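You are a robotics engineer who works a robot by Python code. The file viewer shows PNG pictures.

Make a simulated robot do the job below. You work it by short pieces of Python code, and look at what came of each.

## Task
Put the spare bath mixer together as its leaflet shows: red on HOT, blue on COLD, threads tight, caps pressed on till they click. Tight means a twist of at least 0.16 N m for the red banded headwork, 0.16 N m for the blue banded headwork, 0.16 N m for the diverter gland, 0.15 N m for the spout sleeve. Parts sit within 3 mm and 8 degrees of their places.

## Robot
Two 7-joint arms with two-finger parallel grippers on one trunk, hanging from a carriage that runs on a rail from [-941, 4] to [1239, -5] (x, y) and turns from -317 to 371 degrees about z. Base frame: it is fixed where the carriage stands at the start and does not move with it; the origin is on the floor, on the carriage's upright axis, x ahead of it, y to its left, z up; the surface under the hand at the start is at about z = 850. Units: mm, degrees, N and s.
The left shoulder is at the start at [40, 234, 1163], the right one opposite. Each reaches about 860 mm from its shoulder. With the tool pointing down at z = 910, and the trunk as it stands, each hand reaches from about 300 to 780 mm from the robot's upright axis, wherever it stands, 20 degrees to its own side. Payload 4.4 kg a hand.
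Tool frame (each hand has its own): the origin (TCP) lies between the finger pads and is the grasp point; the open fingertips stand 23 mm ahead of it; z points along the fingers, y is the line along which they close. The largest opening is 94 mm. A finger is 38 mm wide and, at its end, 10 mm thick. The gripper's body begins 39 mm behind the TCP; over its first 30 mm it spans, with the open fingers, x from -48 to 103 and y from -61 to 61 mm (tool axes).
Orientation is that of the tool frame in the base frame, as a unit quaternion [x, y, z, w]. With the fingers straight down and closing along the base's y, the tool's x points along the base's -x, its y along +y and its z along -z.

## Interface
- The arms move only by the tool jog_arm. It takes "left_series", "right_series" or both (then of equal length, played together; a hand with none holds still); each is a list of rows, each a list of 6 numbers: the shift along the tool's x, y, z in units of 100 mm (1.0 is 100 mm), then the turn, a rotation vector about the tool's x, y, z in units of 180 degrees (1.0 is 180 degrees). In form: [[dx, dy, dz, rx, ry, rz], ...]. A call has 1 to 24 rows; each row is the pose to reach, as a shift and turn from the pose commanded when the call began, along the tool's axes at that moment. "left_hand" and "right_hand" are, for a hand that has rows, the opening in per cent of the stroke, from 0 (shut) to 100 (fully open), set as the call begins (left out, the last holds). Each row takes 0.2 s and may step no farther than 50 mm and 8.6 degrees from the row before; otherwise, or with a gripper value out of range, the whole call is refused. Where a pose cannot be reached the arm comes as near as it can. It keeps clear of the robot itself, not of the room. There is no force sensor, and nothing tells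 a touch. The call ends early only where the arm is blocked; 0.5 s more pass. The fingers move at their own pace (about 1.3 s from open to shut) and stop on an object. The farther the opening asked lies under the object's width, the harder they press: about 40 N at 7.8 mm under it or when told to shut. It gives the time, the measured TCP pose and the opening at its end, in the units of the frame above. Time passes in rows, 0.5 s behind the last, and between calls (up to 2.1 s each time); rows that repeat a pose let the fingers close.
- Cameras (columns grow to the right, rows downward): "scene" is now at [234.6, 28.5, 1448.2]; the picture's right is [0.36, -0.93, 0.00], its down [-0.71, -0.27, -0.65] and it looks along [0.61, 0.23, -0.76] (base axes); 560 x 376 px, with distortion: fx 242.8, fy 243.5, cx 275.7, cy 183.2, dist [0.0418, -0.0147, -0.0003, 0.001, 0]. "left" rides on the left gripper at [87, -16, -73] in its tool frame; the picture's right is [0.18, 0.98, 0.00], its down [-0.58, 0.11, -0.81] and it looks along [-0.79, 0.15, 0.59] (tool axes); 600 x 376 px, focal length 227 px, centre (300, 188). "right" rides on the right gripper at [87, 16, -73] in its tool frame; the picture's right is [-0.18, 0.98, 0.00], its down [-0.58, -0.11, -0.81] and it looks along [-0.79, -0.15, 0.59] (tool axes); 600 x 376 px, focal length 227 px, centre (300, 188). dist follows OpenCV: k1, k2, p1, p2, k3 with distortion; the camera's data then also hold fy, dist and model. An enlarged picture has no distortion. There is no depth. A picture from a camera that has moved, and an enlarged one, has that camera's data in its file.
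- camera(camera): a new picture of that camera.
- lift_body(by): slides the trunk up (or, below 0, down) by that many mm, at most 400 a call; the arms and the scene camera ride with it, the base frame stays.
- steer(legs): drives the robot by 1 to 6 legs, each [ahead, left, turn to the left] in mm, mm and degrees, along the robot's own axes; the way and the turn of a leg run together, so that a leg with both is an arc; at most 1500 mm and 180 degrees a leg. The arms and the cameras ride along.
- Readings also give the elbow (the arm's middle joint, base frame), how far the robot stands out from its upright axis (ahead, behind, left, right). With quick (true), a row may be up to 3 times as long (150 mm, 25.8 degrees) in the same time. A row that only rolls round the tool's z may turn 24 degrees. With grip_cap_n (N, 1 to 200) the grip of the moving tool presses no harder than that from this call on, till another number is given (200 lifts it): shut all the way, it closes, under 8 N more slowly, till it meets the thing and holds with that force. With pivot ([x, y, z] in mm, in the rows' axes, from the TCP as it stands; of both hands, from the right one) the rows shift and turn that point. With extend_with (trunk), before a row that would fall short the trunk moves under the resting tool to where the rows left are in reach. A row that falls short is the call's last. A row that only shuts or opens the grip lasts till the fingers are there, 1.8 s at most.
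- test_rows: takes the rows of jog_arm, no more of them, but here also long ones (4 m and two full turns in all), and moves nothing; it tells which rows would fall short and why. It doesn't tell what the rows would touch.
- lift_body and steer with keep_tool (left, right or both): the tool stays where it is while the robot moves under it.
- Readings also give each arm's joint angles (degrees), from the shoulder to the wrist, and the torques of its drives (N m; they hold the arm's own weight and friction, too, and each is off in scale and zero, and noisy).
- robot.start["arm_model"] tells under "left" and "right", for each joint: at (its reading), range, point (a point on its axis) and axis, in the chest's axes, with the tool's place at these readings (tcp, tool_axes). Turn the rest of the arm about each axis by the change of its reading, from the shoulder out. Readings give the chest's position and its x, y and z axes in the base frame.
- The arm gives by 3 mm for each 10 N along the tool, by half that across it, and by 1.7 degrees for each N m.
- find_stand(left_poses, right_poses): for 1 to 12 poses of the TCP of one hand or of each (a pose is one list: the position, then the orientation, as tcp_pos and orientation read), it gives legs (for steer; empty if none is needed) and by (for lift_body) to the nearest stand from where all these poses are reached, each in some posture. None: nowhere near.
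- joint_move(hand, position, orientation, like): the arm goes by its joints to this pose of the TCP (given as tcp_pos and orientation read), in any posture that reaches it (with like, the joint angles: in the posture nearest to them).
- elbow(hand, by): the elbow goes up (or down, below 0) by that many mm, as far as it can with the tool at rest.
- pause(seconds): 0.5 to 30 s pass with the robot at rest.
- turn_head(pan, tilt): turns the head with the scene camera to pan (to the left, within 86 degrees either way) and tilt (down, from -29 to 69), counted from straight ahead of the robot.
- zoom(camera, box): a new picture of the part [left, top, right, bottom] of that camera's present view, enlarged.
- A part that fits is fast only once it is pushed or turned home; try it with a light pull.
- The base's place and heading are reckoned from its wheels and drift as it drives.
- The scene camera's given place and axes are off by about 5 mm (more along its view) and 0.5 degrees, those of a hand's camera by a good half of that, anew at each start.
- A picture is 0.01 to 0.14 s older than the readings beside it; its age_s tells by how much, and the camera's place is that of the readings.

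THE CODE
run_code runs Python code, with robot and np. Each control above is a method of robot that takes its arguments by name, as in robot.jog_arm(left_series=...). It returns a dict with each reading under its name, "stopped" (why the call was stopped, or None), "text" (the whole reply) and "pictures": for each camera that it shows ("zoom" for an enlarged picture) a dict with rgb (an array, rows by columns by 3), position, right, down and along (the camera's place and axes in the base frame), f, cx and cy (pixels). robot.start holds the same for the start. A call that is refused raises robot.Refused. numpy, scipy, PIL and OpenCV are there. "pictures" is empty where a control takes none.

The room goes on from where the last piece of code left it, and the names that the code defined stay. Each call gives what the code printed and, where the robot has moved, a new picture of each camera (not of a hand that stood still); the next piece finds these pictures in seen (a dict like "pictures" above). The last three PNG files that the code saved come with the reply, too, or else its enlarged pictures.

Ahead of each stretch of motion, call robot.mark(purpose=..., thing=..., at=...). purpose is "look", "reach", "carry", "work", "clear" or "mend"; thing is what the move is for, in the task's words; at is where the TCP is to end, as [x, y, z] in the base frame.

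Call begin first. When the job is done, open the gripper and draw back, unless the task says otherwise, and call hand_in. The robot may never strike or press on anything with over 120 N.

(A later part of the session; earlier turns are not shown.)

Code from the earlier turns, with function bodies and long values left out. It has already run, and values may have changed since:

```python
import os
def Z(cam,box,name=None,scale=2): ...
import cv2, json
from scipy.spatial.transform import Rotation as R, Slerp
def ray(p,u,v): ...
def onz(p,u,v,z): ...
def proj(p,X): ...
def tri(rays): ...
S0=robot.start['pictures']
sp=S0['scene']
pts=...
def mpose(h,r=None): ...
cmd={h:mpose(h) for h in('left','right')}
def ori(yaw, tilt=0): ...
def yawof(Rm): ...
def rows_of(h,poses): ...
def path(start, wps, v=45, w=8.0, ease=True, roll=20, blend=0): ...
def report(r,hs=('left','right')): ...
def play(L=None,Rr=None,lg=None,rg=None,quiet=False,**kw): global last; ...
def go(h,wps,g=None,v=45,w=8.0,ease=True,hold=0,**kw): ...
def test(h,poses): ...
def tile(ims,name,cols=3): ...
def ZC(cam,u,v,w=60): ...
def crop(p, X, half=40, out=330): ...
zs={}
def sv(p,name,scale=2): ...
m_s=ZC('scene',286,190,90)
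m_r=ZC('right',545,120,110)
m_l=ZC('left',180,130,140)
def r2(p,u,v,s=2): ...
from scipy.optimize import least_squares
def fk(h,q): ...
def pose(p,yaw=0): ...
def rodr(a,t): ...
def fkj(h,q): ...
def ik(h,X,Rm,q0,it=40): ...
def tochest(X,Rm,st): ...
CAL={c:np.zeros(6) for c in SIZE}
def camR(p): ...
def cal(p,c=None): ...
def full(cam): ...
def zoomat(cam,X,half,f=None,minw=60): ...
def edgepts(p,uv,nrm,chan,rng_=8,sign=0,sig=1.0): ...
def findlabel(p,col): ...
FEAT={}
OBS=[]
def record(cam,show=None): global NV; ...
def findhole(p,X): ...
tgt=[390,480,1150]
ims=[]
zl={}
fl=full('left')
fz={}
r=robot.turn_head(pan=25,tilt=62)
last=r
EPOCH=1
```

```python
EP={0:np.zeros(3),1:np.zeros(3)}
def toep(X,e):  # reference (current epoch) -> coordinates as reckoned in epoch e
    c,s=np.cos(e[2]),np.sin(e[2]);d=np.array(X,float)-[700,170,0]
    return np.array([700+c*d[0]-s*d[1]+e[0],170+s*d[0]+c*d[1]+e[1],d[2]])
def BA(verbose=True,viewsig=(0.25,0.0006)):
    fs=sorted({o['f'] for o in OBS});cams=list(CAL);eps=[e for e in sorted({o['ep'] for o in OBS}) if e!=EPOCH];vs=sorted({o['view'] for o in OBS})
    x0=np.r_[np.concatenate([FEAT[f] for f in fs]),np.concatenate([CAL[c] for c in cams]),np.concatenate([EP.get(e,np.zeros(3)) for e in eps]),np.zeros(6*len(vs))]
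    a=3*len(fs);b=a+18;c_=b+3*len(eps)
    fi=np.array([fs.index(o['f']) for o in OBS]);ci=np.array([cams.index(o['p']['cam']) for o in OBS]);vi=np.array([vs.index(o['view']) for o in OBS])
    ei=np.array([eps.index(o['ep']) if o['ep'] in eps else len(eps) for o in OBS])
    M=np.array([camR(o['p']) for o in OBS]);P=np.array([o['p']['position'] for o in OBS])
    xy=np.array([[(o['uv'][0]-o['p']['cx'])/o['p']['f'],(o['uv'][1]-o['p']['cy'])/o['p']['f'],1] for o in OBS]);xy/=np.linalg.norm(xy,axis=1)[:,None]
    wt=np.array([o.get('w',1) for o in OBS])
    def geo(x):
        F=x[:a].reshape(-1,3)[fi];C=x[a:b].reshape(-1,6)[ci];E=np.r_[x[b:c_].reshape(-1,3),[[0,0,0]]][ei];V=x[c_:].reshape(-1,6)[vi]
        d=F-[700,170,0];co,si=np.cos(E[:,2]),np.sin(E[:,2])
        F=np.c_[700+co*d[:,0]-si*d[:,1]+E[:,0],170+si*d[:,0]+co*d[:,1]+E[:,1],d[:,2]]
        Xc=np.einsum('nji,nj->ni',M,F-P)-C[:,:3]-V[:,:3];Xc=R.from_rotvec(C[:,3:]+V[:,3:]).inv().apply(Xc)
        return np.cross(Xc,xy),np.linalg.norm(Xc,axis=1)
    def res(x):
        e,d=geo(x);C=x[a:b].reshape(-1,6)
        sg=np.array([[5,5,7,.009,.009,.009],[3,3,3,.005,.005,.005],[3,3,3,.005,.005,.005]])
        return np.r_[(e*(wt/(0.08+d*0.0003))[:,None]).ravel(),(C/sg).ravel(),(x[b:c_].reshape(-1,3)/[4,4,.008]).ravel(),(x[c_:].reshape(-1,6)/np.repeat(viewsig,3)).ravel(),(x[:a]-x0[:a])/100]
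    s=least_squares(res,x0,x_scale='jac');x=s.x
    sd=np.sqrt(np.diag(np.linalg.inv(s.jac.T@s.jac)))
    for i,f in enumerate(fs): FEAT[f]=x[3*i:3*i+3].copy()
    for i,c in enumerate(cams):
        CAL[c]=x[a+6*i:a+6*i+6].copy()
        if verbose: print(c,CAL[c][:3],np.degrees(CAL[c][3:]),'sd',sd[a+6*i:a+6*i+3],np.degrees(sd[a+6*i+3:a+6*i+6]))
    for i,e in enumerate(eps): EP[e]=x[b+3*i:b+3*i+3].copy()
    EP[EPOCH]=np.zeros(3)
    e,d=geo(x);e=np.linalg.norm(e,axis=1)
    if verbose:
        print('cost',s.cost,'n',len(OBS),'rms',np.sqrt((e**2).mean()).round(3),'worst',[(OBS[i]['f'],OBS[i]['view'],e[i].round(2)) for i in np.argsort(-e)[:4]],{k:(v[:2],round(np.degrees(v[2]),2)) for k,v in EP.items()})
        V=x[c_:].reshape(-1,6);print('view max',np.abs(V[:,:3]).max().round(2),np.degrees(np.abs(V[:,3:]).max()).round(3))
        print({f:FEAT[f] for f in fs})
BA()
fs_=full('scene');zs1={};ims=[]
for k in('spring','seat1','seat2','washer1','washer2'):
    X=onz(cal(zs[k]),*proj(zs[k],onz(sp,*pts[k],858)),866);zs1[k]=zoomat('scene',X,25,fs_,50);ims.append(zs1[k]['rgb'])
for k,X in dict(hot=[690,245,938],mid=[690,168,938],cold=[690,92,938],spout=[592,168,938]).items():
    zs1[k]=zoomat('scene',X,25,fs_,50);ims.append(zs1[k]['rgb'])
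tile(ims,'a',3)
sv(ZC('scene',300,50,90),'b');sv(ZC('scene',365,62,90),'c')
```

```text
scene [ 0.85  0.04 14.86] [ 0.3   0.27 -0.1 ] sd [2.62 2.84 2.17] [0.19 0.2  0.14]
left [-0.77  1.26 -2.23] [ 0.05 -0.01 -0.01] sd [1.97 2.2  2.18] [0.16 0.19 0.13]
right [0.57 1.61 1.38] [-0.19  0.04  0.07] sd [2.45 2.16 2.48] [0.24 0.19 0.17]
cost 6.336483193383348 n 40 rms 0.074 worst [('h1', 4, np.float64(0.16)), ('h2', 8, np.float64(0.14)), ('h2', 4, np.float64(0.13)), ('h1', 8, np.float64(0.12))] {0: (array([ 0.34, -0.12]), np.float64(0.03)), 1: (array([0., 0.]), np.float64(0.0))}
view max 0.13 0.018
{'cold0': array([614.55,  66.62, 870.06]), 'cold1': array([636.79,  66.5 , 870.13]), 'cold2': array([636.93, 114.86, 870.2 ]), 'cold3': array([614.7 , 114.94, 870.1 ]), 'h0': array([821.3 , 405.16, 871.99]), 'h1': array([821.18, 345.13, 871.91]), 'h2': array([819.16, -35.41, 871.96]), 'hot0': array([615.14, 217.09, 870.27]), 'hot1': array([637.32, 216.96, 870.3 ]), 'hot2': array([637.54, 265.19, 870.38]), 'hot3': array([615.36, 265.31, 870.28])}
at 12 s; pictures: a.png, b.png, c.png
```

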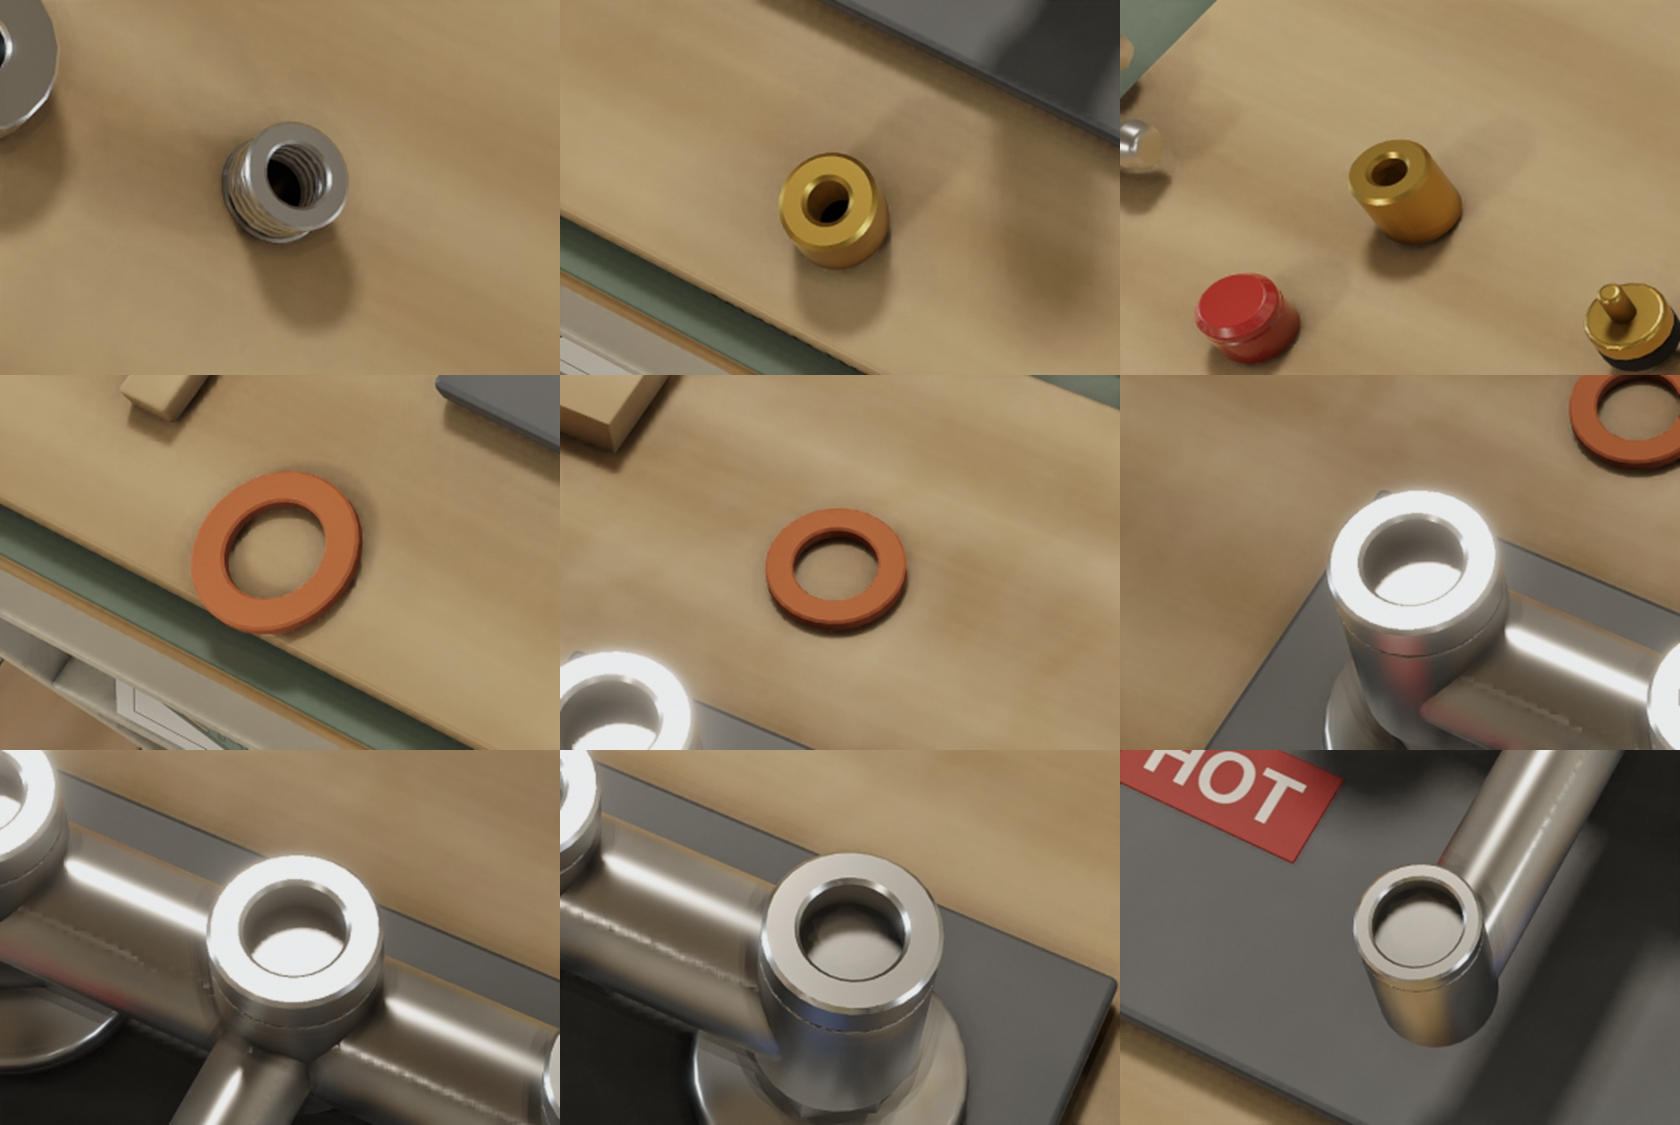

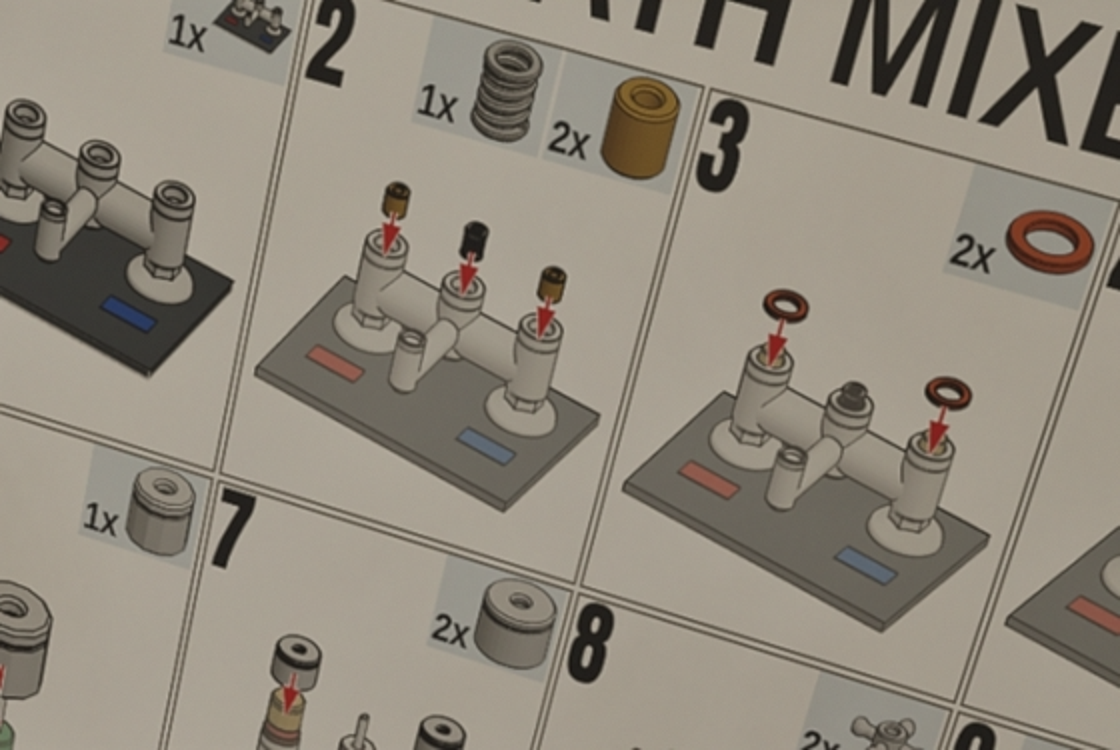

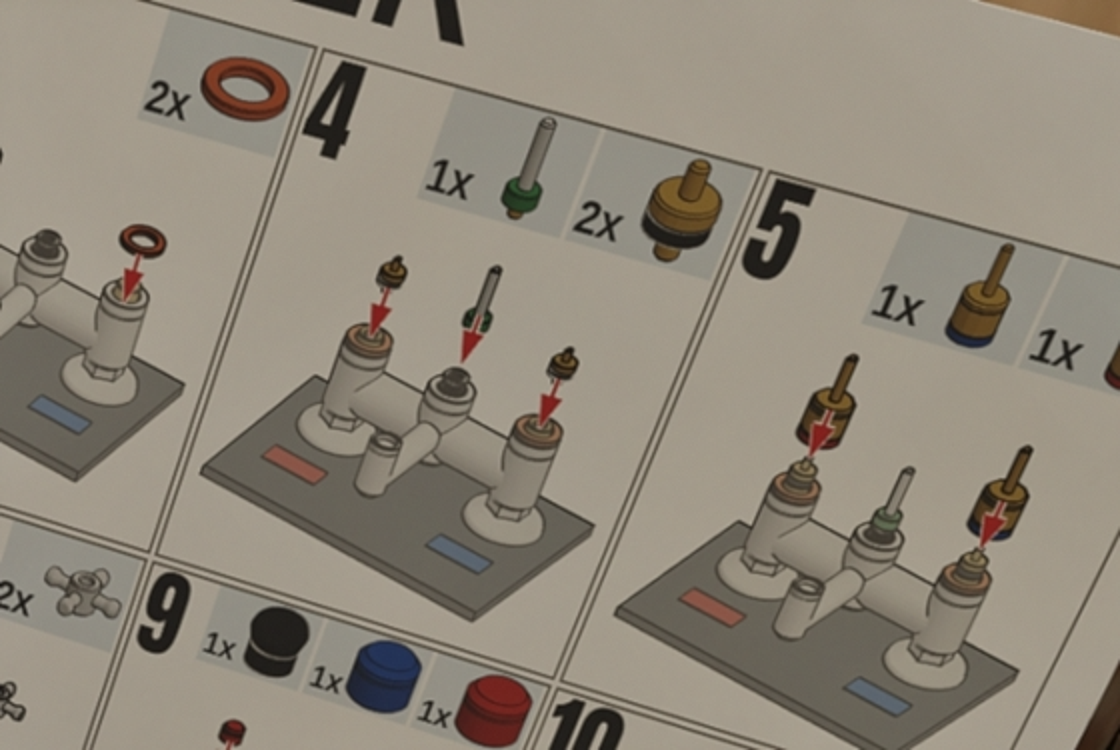

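```python
def circ(c,r,n=72,ax=None):
    t=np.linspace(0,2*np.pi,n,endpoint=False);P=np.c_[np.cos(t),np.sin(t),0*t]*r
    if ax is not None: P=R.align_vectors([ax],[[0,0,1]])[0].apply(P)
    return np.array(c)+P
def world(p):
    g=cal(p);e=EP[p.get('ep',EPOCH)]
    if np.any(e):
        Rz=R.from_euler('z',-e[2]);g['position']=Rz.apply(g['position']-[700+e[0],170+e[1],0])+[700,170,0]
        for k in('right','down','along'): g[k]=Rz.apply(g[k])
    return g
for k in zs: zs[k]['ep']=0
for k in zl: zl[k]['ep']=0
for k in zs1: zs1[k]['ep']=1
m_s.update(cam='scene',ep=0);m_l.update(cam='left',ep=0);m_r.update(cam='right',ep=0)
_zoomat=zoomat
def zoomat(cam,X,half,f=None,minw=60):
    p=_zoomat(cam,X,half,f,minw)
    if p is not None: p['ep']=EPOCH
    return p
def draw(p,circles,ctr=None,half=25,out=560,flip=None,pts_=None):
    g=world(p);X=np.array(circles[0][0] if ctr is None else ctr,float)
    u,v=proj(g,X);d=(X-g['position'])@g['along'];s=out/(2*half*g['f']/d)
    if flip is None: flip=p['cam']!='scene'
    if flip: s=-s
    M=np.array([[s,0,out/2-s*(u-.5)-.5],[0,s,out/2-s*(v-.5)-.5]])
    im=cv2.warpAffine(p['rgb'],M,(out,out),flags=cv2.INTER_CUBIC)
    cols=[(0,255,0),(255,0,255),(0,255,255),(255,255,0),(255,60,60),(80,80,255)]
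    for i,cc in enumerate(circles):
        for q in proj(g,circ(cc[0],cc[1],48,cc[2] if len(cc)>2 else None)):
            x,y=(q-[u,v])*s+out/2-.5
            if abs(x)<5000 and abs(y)<5000: cv2.circle(im,(int(round(x*16)),int(round(y*16))),16,cols[i%6],-1,cv2.LINE_AA,4)
    if pts_ is not None:
        for q in proj(g,np.array(pts_)):
            x,y=(q-[u,v])*s+out/2-.5;cv2.drawMarker(im,(int(round(x)),int(round(y))),(255,0,0),0,12)
    return im
G={}
for k,uv in dict(spring=(297,179),seat1=(269,203),seat2=(270,172),washer1=(276,176),washer2=(276,191)).items():
    z={'spring':885,'seat1':880,'seat2':880}.get(k,864);G[k]=onz(world(zs1[k]),*uv,z)
for k,uv,uv0 in(('hot',(293,185),(261,83)),('mid',(295,178),(568,167)),('cold',(292,178),(892,262)),('spout',(298,171),(414,488))):
    G[k],e=tri([ray(world(zs1[k]),*uv),r2(world(m_s),*uv0)]);print(k,G[k],e)
print(G)
ims=[]
for k,rr in(('spring',(10,5.5)),('seat1',(9,4.5)),('washer2',(17,10.5))):
    for p in(zs[k],zs1[k]):
        c=G[k];ims.append(draw(p,[(c,rr[0]),(c,rr[1]),([c[0],c[1],860],rr[0])],out=450))
for p in(m_s,zs1['cold']):
    c=G['cold'];ims.append(draw(p,[(c,17),(c,10),(c-[0,0,14],10)],out=450))
tile(ims,'a',4)
```

```text
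hot [690.87 240.97 941.22] [0.20233754772975046, 0.20233754772969378]
mid [690.45 165.84 941.88] [0.07790742023704272, 0.0779074202369647]
cold [691.87  91.1  938.66] [0.13528370311076032, 0.1352837031107596]
spout [595.64 166.55 939.51] [0.02234190439263082, 0.022341904392572477]
{'spring': array([589.86, -71.65, 885.  ]), 'seat1': array([532.32, 175.32, 880.  ]), 'seat2': array([670.73, 530.51, 880.  ]), 'washer1': array([526.29, 302.14, 864.  ]), 'washer2': array([792.28, 247.01, 864.  ]), 'hot': array([690.87, 240.97, 941.22]), 'mid': array([690.45, 165.84, 941.88]), 'cold': array([691.87,  91.1 , 938.66]), 'spout': array([595.64, 166.55, 939.51])}
at 12 s; pictures: a.png
```

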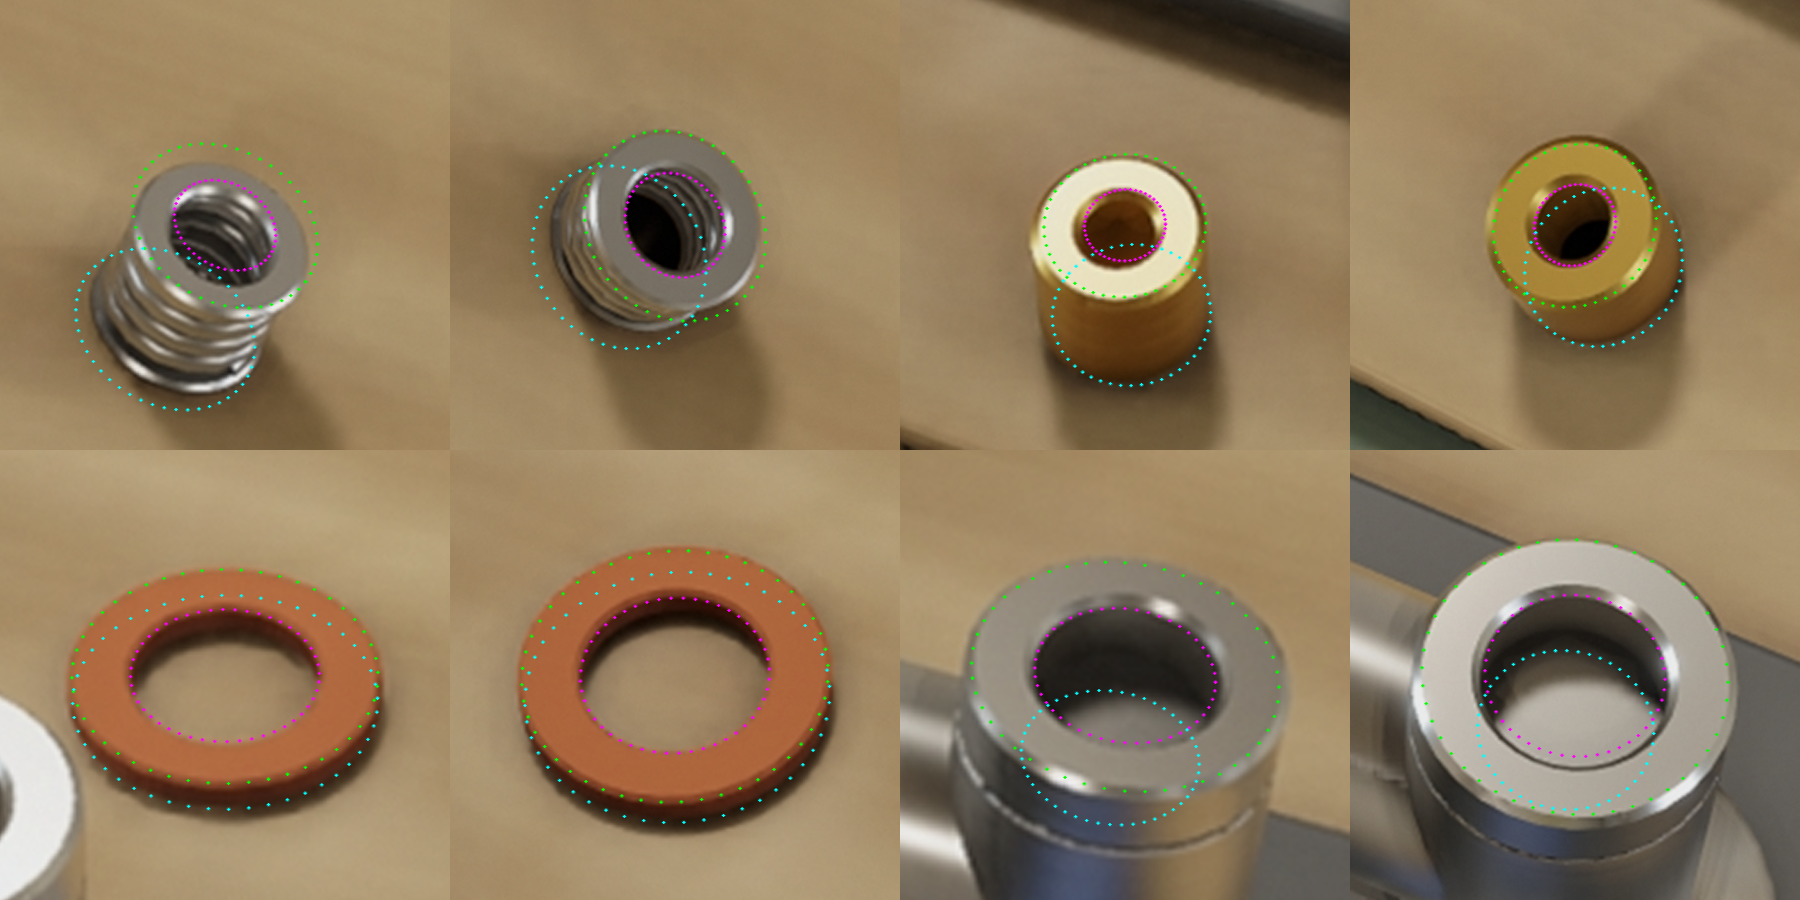

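```python
tR=np.r_[G['spring'][:2],975];tL=np.r_[G['seat2'][:2],975]
robot.mark(purpose='reach',thing='spring (right) and valve seat (left)',at=list(map(float,tR)))
r=play(L=path(cmd['left'],[(tL,ori(20))]),Rr=path(cmd['right'],[(tR,ori(0))]),lg=40,rg=40)
record('right');record('left');record('scene')
BA()
hR=zoomat('right',G['spring'],25);hL=zoomat('left',G['seat2'],25)
c=G['spring'];d=G['seat2']
tile([draw(hR,[(c,10),(c,5.5),([c[0],c[1],860],10)]),draw(hL,[(d,9.5),(d,4.5),([d[0],d[1],860],9.5)])],'a',2)
```

```text
left t 13.6 pos [670.3 530.3 974.6] yaw 19.7 dev [-0.43 -0.21 -0.4 ] [-0.07 -0.25 -0.3 ] grip 39.6 q [115.1, 80.7, -122.8, 100.3, 92.5, -81.3, 37.6] tq [10.44, -8.71, 9.34, -0.21, -0.03, 0.05, 0.03]
right t 13.6 pos [588.2 -70.9 975.4] yaw -0.0 dev [-1.66  0.75  0.4 ] [-0.11  0.   -0.  ] grip 39.9 q [94.0, 30.2, -98.9, 130.3, -91.9, 82.6, -79.5] tq [17.97, -0.8, 7.49, -0.95, 0.12, -0.14, 0.12]
right 11 [('cold', array([-0.8, -0.8, -0.1]))]
left 12 [('h0', array([-1.3, -1.3,  0. ])), ('h1', array([-1.3, -1.2,  0. ]))]
scene 13 [('cold', array([ 0.2, -0.2, -0.1])), ('hot', array([ 0.2, -0.1, -0. ])), ('h0', array([0.2, 0.1, 0. ])), ('h1', array([ 0.1, -0.1,  0. ])), ('h2', array([ 0.4, -0.2,  0. ]))]
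scene [-0.27 -0.29 16.01] [ 0.19  0.31 -0.17] sd [2.21 2.66 1.83] [0.17 0.18 0.12]
left [ 0.59  1.19 -1.67] [ 0.22 -0.12 -0.1 ] sd [1.74 1.82 1.75] [0.1  0.16 0.12]
right [2.42 2.16 2.11] [0.02 0.03 0.03] sd [1.91 1.83 1.77] [0.19 0.15 0.13]
cost 10.743981491190727 n 57 rms 0.08 worst [('h1', 9, np.float64(0.25)), ('h2', 4, np.float64(0.2)), ('h1', 4, np.float64(0.13)), ('h1', 6, np.float64(0.12))] {0: (array([-0.15,  0.16]), np.float64(-0.0)), 1: (array([0., 0.]), np.float64(0.0))}
view max 0.3 0.043
{'cold0': array([613.75,  66.82, 870.66]), 'cold1': array([635.89,  66.72, 870.74]), 'cold2': array([635.99, 114.95, 870.75]), 'cold3': array([613.83, 115.02, 870.71]), 'h0': array([819.67, 404.67, 871.54]), 'h1': array([819.54, 344.75, 871.67]), 'h2': array([817.63, -34.67, 872.87]), 'hot0': array([614.25, 216.87, 870.59]), 'hot1': array([636.33, 216.75, 870.63]), 'hot2': array([636.57, 264.89, 870.48]), 'hot3': array([614.47, 264.99, 870.38])}
at 14 s; pictures: scene, right, left, a.png
```

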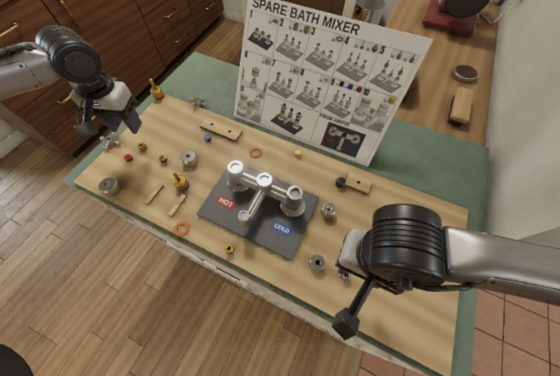

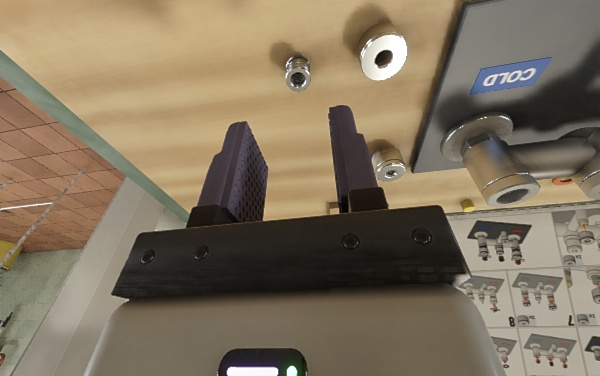

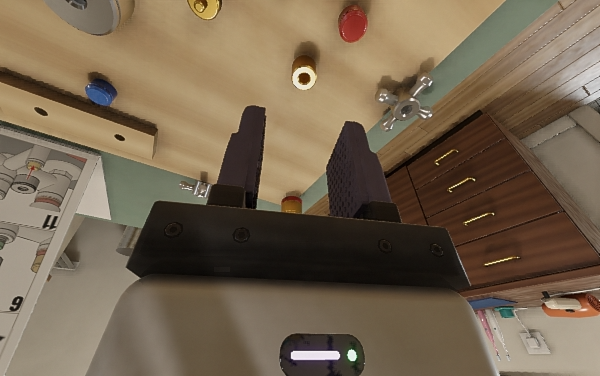

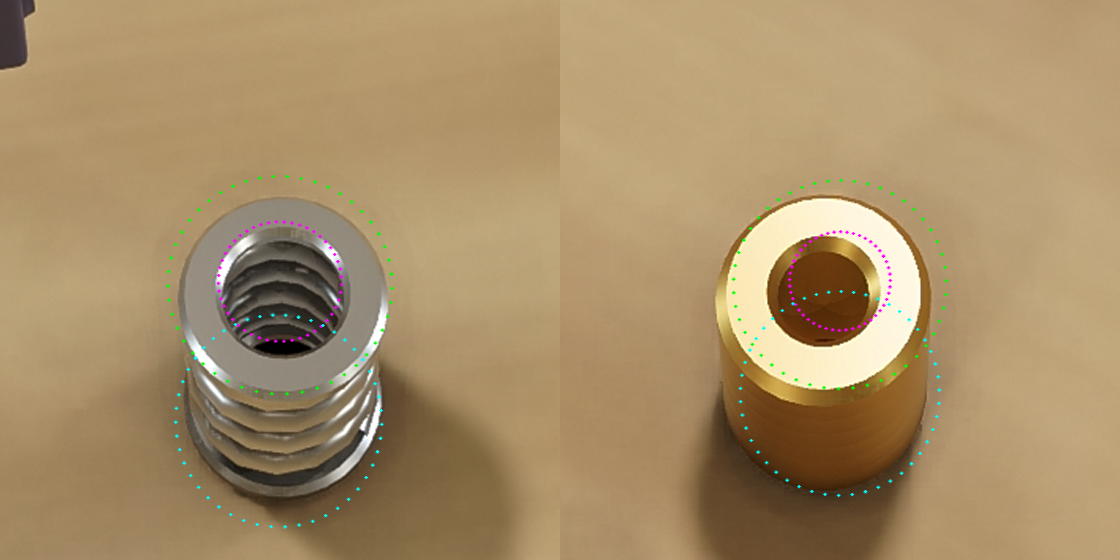

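```python
NOM={'left':(np.array([87,-16,-73.]),),'right':(np.array([87,16,-73.]),)}
def toolpose(h,p=None,r=None):
    return mpose(h,r)
# nominal mount from pictures and readings
MNT={}
for h,p in(('right',hR),('left',hL)):
    P,Rm=mpose(h);MNT[h]=(Rm.inv().apply(p['position']-P),Rm.inv().as_matrix()@camR(p));print(h,MNT[h])
for h in('left','right'):
    P,Rm=mpose(h,robot.start);p=S0[h];print(h,Rm.inv().apply(p['position']-P),Rm.inv().as_matrix()@camR(p))
for k in fz: fz[k]['cam']='left' if k[0]=='l' else 'right'
fz['l3']=ZC('left',250,150,170);fz['l4']=ZC('left',350,165,170);fz['r3']=ZC('right',245,165,170);fz['r4']=ZC('right',345,150,170)
for k in fz: fz[k]['cam']='left' if k[0]=='l' else 'right'
def intool(p):
    h=p['cam'];q=dict(p);q['position']=MNT[h][0];q['right'],q['down'],q['along']=MNT[h][1].T;return cal(q)
def fingerdraw(p,w,sc=1.5):
    g=intool(p);im=cv2.resize(p['rgb'],None,fx=sc,fy=sc,interpolation=cv2.INTER_CUBIC)
    for s in(-1,1):
        for A,B in(([19,w/2,23],[-19,w/2,23]),([19,w/2,23],[19,w/2,-20]),([-19,w/2,23],[-19,w/2,-20]),([19,w/2,23],[19,w/2+10,23]),([19,w/2+10,23],[19,w/2+10,10])):
            for t in np.linspace(0,1,16):
                X=(np.array(A)*(1-t)+np.array(B)*t)*[1,s,1];u,v=proj(g,X)*sc-.5
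                if abs(u)<5000 and abs(v)<5000: cv2.circle(im,(int(u*16),int(v*16)),20,(0,255,0),-1,cv2.LINE_AA,4)
    return im
tile([fingerdraw(fz[k],w) for k,w in(('r1',93.8),('r2',93.8),('r3',39.9),('r4',39.9))],'a',2)
tile([fingerdraw(fz[k],w) for k,w in(('l1',93.9),('l2',93.9),('l3',39.6),('l4',39.6))],'b',2)
```

```text
right (array([ 89.  ,  15.06, -72.23]), array([[-0.19, -0.58, -0.79],
       [ 0.98, -0.11, -0.15],
       [-0.  , -0.81,  0.59]]))
left (array([ 86.42, -17.7 , -71.56]), array([[ 0.18, -0.58, -0.79],
       [ 0.98,  0.11,  0.15],
       [-0.  , -0.8 ,  0.59]]))
left [ 86.63 -16.93 -72.9 ] [[ 0.18 -0.58 -0.79]
 [ 0.98  0.11  0.15]
 [ 0.   -0.81  0.59]]
right [ 88.56  14.84 -74.04] [[-0.18 -0.58 -0.79]
 [ 0.98 -0.11 -0.15]
 [ 0.   -0.81  0.59]]
at 14 s; pictures: a.png, b.png
```

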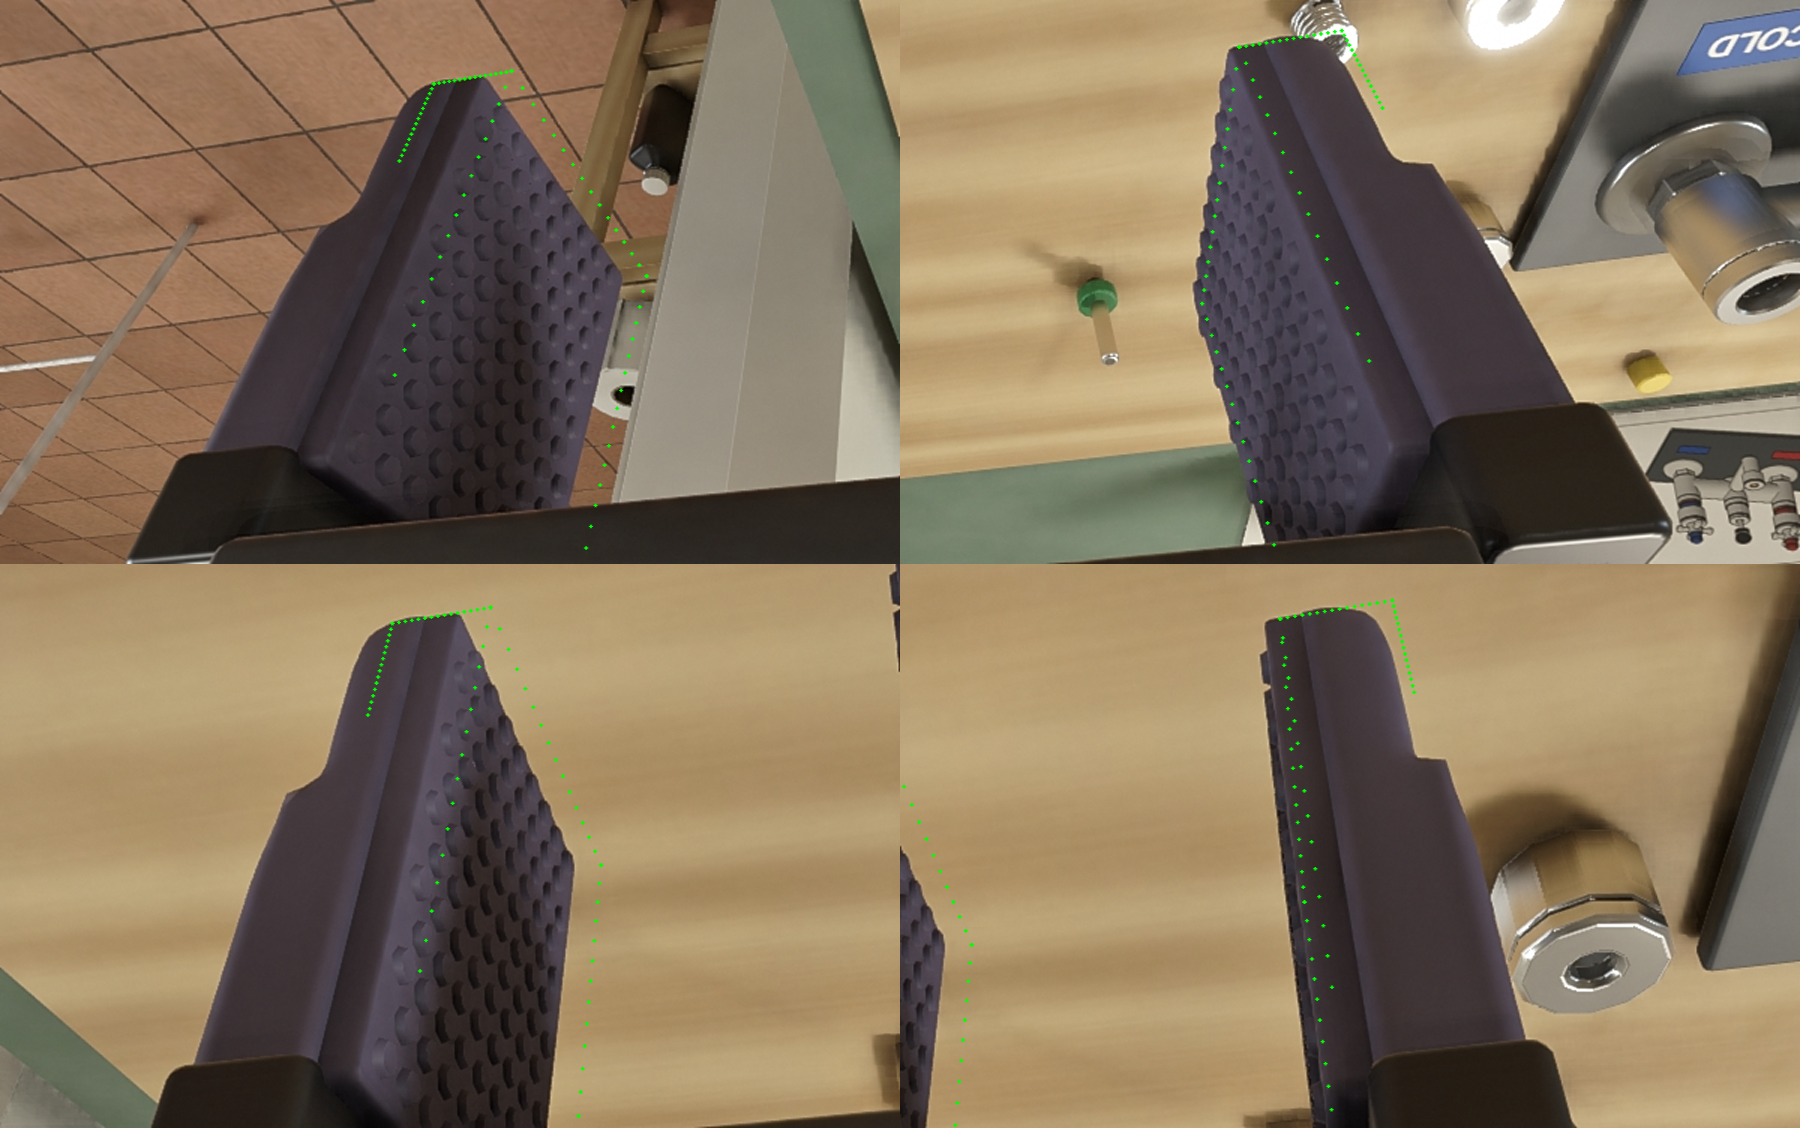

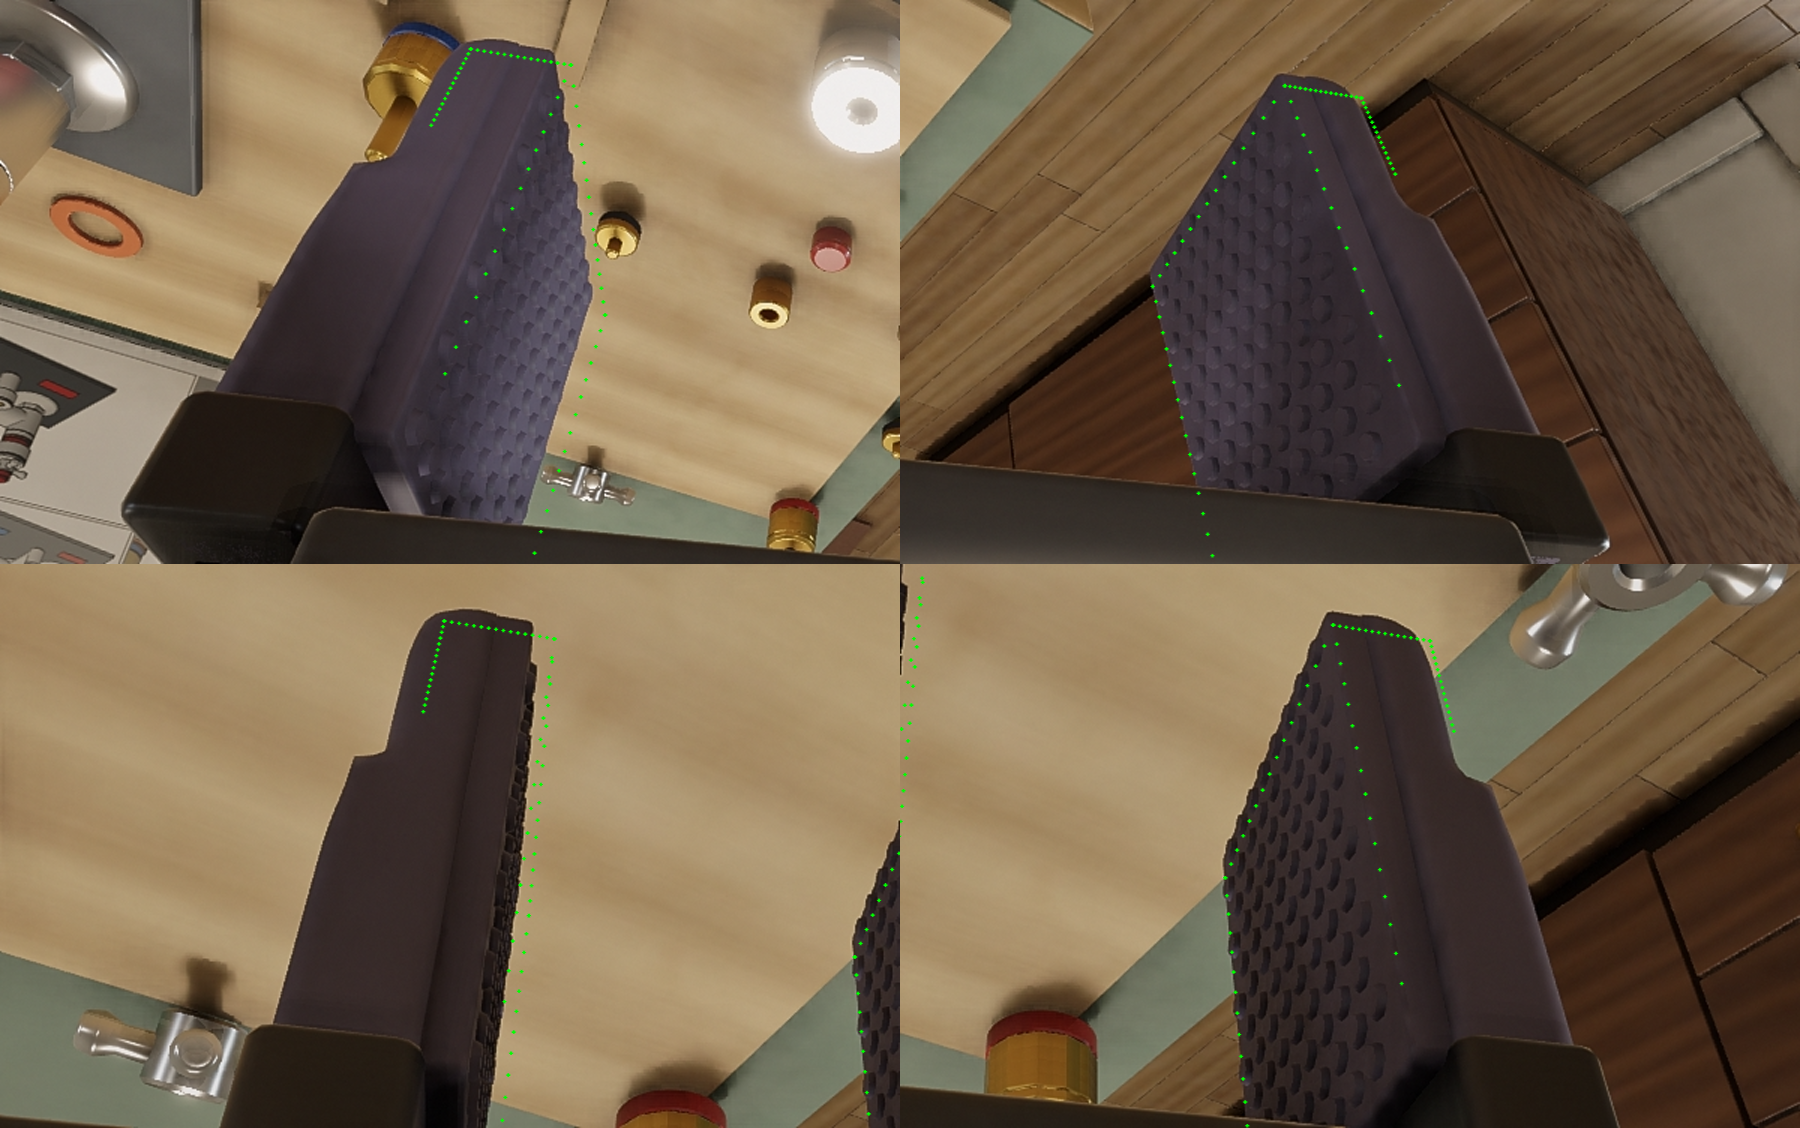

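```python
r=robot.camera(camera='right');print(r['text']);print(r.keys());print(r['pictures']['right']['position'],hR['position'],seen['right']['position'])
print(open('now.json').read()[:3000])
print(last['text']);print(last['pictures'].keys())
for f in sorted(os.listdir('pics')):
    if f.endswith('json') and ('right' in f): print(f,open('pics/'+f).read().replace('\n','').replace(' ',''))
```

```text
taken
dict_keys(['stopped', 'text', 'taken', 'pictures'])
[ 499.2  -55.7 1047.6] [ 499.2  -55.7 1047.6] [ 499.2  -55.7 1047.6]
{"scene": "pics/135_scene", "right": "pics/135_right", "left": "pics/135_left"}
time: 13.6
left_tcp_pos: [670.3, 530.3, 974.6]
left_orientation: [-0.171, 0.985, -0.001, 0.002]
left_grip_width: 39.6
left_joint angles: [115.1, 80.7, -122.8, 100.3, 92.5, -81.3, 37.6]
left_joint torques: [10.44, -8.71, 9.34, -0.21, -0.03, 0.05, 0.03]
left_elbow: [352.1, 600.9, 1179.3]
right_tcp_pos: [588.2, -70.9, 975.4]
right_orientation: [0.0, 1.0, -0.001, 0.0]
right_grip_width: 39.9
right_joint angles: [94.0, 30.2, -98.9, 130.3, -91.9, 82.6, -79.5]
right_joint torques: [17.97, -0.8, 7.49, -0.95, 0.12, -0.14, 0.12]
right_elbow: [615.3, -391.8, 1177.4]
left joints allow a turn about the tool's z of: [210.0, -130.0]
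right joints allow a turn about the tool's z of: [250.0, -90.0]
trunk travel left (down, up): [-299.0, 471.0]
robot x, y, heading: [237.4, -2.9, 0.4]
stands out: [492.0, 94.0, 666.0, 464.0]
chest position: [233.0, -1.1, 1161.5]
chest axes: [[1.0, 0.0077, 0.0], [-0.0077, 1.0, -0.0002], [0.0, 0.0002, 1.0]]
head pan, tilt: [25.0, 62.0]
dict_keys([])
000_right.json {"position":[407.6,51.4,1302.8],"right":[0.1849,0.9827,0.0019],"down":[0.5811,-0.1108,0.8063],"along":[0.7925,-0.148,-0.5916],"f":227.0,"cx":300.0,"cy":188.0,"age_s":0.042}
001_right.json {"position":[407.6,51.4,1302.8],"right":[0.1849,0.9827,0.0019],"down":[0.5811,-0.1108,0.8063],"along":[0.7925,-0.148,-0.5916],"f":227.0,"cx":300.0,"cy":188.0,"age_s":0.042}
010_right.json {"position":[342.6,-214.5,1222.9],"right":[0.1858,0.9826,0.0017],"down":[0.5808,-0.1112,0.8065],"along":[0.7925,-0.1488,-0.5913],"f":227.0,"cx":300.0,"cy":188.0,"age_s":0.031}
038_right.json {"position":[342.6,-214.5,1222.9],"right":[0.1858,0.9826,0.0017],"down":[0.5808,-0.1112,0.8065],"along":[0.7925,-0.1488,-0.5913],"f":227.0,"cx":300.0,"cy":188.0,"age_s":0.031}
051_right.json {"position":[342.6,-214.5,1222.9],"right":[0.1858,0.9826,0.0017],"down":[0.5808,-0.1112,0.8065],"along":[0.7925,-0.1488,-0.5913],"f":227.0,"cx":300.0,"cy":188.0,"age_s":0.031}
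067_right.json {"position":[342.6,-214.5,1222.9],"right":[0.1858,0.9826,0.0017],"down":[0.5808,-0.1112,0.8065],"along":[0.7925,-0.1488,-0.5913],"f":227.0,"cx":300.0,"cy":188.0,"age_s":0.031}
076_right.json {"position":[342.5,-214.4,1222.9],"right":[0.1863,0.9825,0.0005],"down":[0.581,-0.1107,0.8063],"along":[0.7922,-0.15,-0.5914],"f":227.0,"cx":300.0,"cy":188.0,"age_s":0.032}
102_right.json {"position":[577.8,-212.8,1221.9],"right":[0.177,0.9842,0.0018],"down":[0.5818,-0.1061,0.8064],"along":[0.7939,-0.1417,-0.5913],"f":227.0,"cx":300.0,"cy":188.0,"age_s":0.024}
105_right.json {"position":[577.8,-212.8,1221.9],"right":[0.177,0.9842,0.0018],"down":[0.5818,-0.1061,0.8064],"along":[0.7939,-0.1417,-0.5913],"f":227.0,"cx":300.0,"cy":188.0,"age_s":0.024}
119_right.json {"position":[499.2,-55.7,1047.6],"right":[0.1854,0.9826,-0.0018],"down":[0.5807,-0.1081,0.8069],"along":[0.7928,-0.1506,-0.5907],"f":227.0,"cx":300.0,"cy":188.0,"age_s":0.039}
131_right.json {"position":[499.2,-55.7,1047.6],"right":[0.1854,0.9826,-0.0018],"down":[0.5807,-0.1081,0.8069],"along":[0.7928,-0.1506,-0.5907],"f":227.0,"cx":300.0,"cy":188.0,"age_s":0.039}
135_right.json {"position":[499.2,-55.7,1047.6],"right":[0.1854,0.9826,-0.0018],"down":[0.5807,-0.1081,0.8069],"along":[0.7928,-0.1506,-0.5907],"f":227.0,"cx":300.0,"cy":188.0,"age_s":0.039}
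140_right.json {"position":[499.2,-55.7,1047.6],"right":[0.1854,0.9826,-0.0018],"down":[0.5807,-0.1081,0.8069],"along":[0.7928,-0.1506,-0.5907],"f":227.0,"cx":300.0,"cy":188.0,"age_s":0.039}
at 14 s; pictures: none, as the robot has not moved
```

```python
prev=None
for c in('scene','left'):
  for f in sorted(os.listdir('pics')):
    if f.endswith('json') and (c in f):
        j=json.load(open('pics/'+f));s=(j['position'],j['right'],j['along'])
        if s!=prev: print(f,s)
        prev=s
for o in OBS:
    if o['p']['cam']=='scene' and o['f'] in('cold0','h0','h2'): print(o['view'],o['f'],o['p']['position'],onz(cal(o['p']),*o['uv'],FEAT[o['f']][2]))
```

```text
000_scene.json ([234.6, 28.5, 1448.2], [0.3567, -0.9342, 0.0], [0.6079, 0.2321, -0.7594])
010_scene.json ([234.7, 28.5, 1448.3], [0.3567, -0.9342, 0.0], [0.6079, 0.2321, -0.7593])
076_scene.json ([234.6, 28.5, 1446.9], [0.3567, -0.9342, 0.0], [0.6078, 0.2321, -0.7594])
093_scene.json ([453.2, 28.7, 1430.8], [0.4292, -0.9032, 0.0], [0.4237, 0.2013, -0.8831])
125_scene.json ([453.2, 28.5, 1430.7], [0.4292, -0.9032, 0.0002], [0.4236, 0.2011, -0.8832])
000_left.json ([323.6, 346.8, 1258.2], [-0.1861, 0.9825, -0.0002], [0.7929, 0.1501, -0.5906])
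010_left.json ([323.6, 346.8, 1258.2], [-0.1863, 0.9825, -0.0005], [0.793, 0.1501, -0.5904])
072_left.json ([314.2, 435.7, 1222.6], [-0.5067, 0.8621, -0.0032], [0.695, 0.4062, -0.5932])
099_left.json ([544.5, 437.5, 1223.3], [-0.514, 0.8577, -0.0059], [0.6927, 0.4111, -0.5926])
122_left.json ([594.6, 484.6, 1045.9], [-0.5052, 0.863, -0.0031], [0.6967, 0.4057, -0.5917])
4 cold0 [ 234.7   28.5 1448.3] [613.43  66.98 870.66]
4 h0 [ 234.7   28.5 1448.3] [819.38 404.59 871.54]
4 h2 [ 234.7   28.5 1448.3] [816.86 -34.61 872.87]
8 cold0 [ 453.2   28.7 1430.8] [613.74  66.98 870.66]
8 h0 [ 453.2   28.7 1430.8] [819.74 404.91 871.54]
8 h2 [ 453.2   28.7 1430.8] [817.8  -34.54 872.87]
13 cold0 [ 453.2   28.5 1430.7] [613.86  66.86 870.66]
13 h0 [ 453.2   28.5 1430.7] [819.83 404.83 871.54]
13 h2 [ 453.2   28.5 1430.7] [817.89 -34.73 872.87]
at 14 s; pictures: none, as the robot has not moved
```

```python
def nomM(h):
    s=1 if h=='right' else -1
    al=np.array([-0.7925,-0.149*s,0.5913]);al/=np.linalg.norm(al)
    ri=np.array([-0.1849*s,0.9828,0]);ri-=al*(ri@al);ri/=np.linalg.norm(ri)
    return np.c_[ri,np.cross(al,ri),al]
for h in MNT: MNT[h]=(np.array([87,16 if h=='right' else -16,-73.]),nomM(h))
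# first guesses of pad corners (pixels in the stored zooms)
guess={'r1':[(486,78),(621,268)],'r2':[(329,49),(296,283)],'r3':[(460,49),(573,294)],'r4':[(365,58)],'l1':[(552,52),(591,290)],'l2':[(378,75),(250,268)],'l3':[(533,58)],'l4':[(428,49),(324,294)]}
ims=[];lab=[]
for k,L in guess.items():
    for j,(u,v) in enumerate(L):
        u/=1.5;v/=1.5;u=round(u);v=round(v);s=6
        M=np.array([[s,0,150-s*(u-.5)-.5],[0,s,150-s*(v-.5)-.5]]);im=cv2.warpAffine(fz[k]['rgb'],M,(300,300),flags=cv2.INTER_CUBIC)
        im=(255*(im/255.)**0.7).astype(np.uint8)
        cv2.drawMarker(im,(150,150),(0,255,0),0,10);cv2.putText(im,f'{k}.{j}',(5,20),0,.6,(255,255,255),2);ims.append(im);lab.append((k,j,u,v))
tile(ims,'a',5);print(lab)
```

```text
[('r1', 0, 324, 52), ('r1', 1, 414, 179), ('r2', 0, 219, 33), ('r2', 1, 197, 189), ('r3', 0, 307, 33), ('r3', 1, 382, 196), ('r4', 0, 243, 39), ('l1', 0, 368, 35), ('l1', 1, 394, 193), ('l2', 0, 252, 50), ('l2', 1, 167, 179), ('l3', 0, 355, 39), ('l4', 0, 285, 33), ('l4', 1, 216, 196)]
at 14 s; pictures: a.png
```

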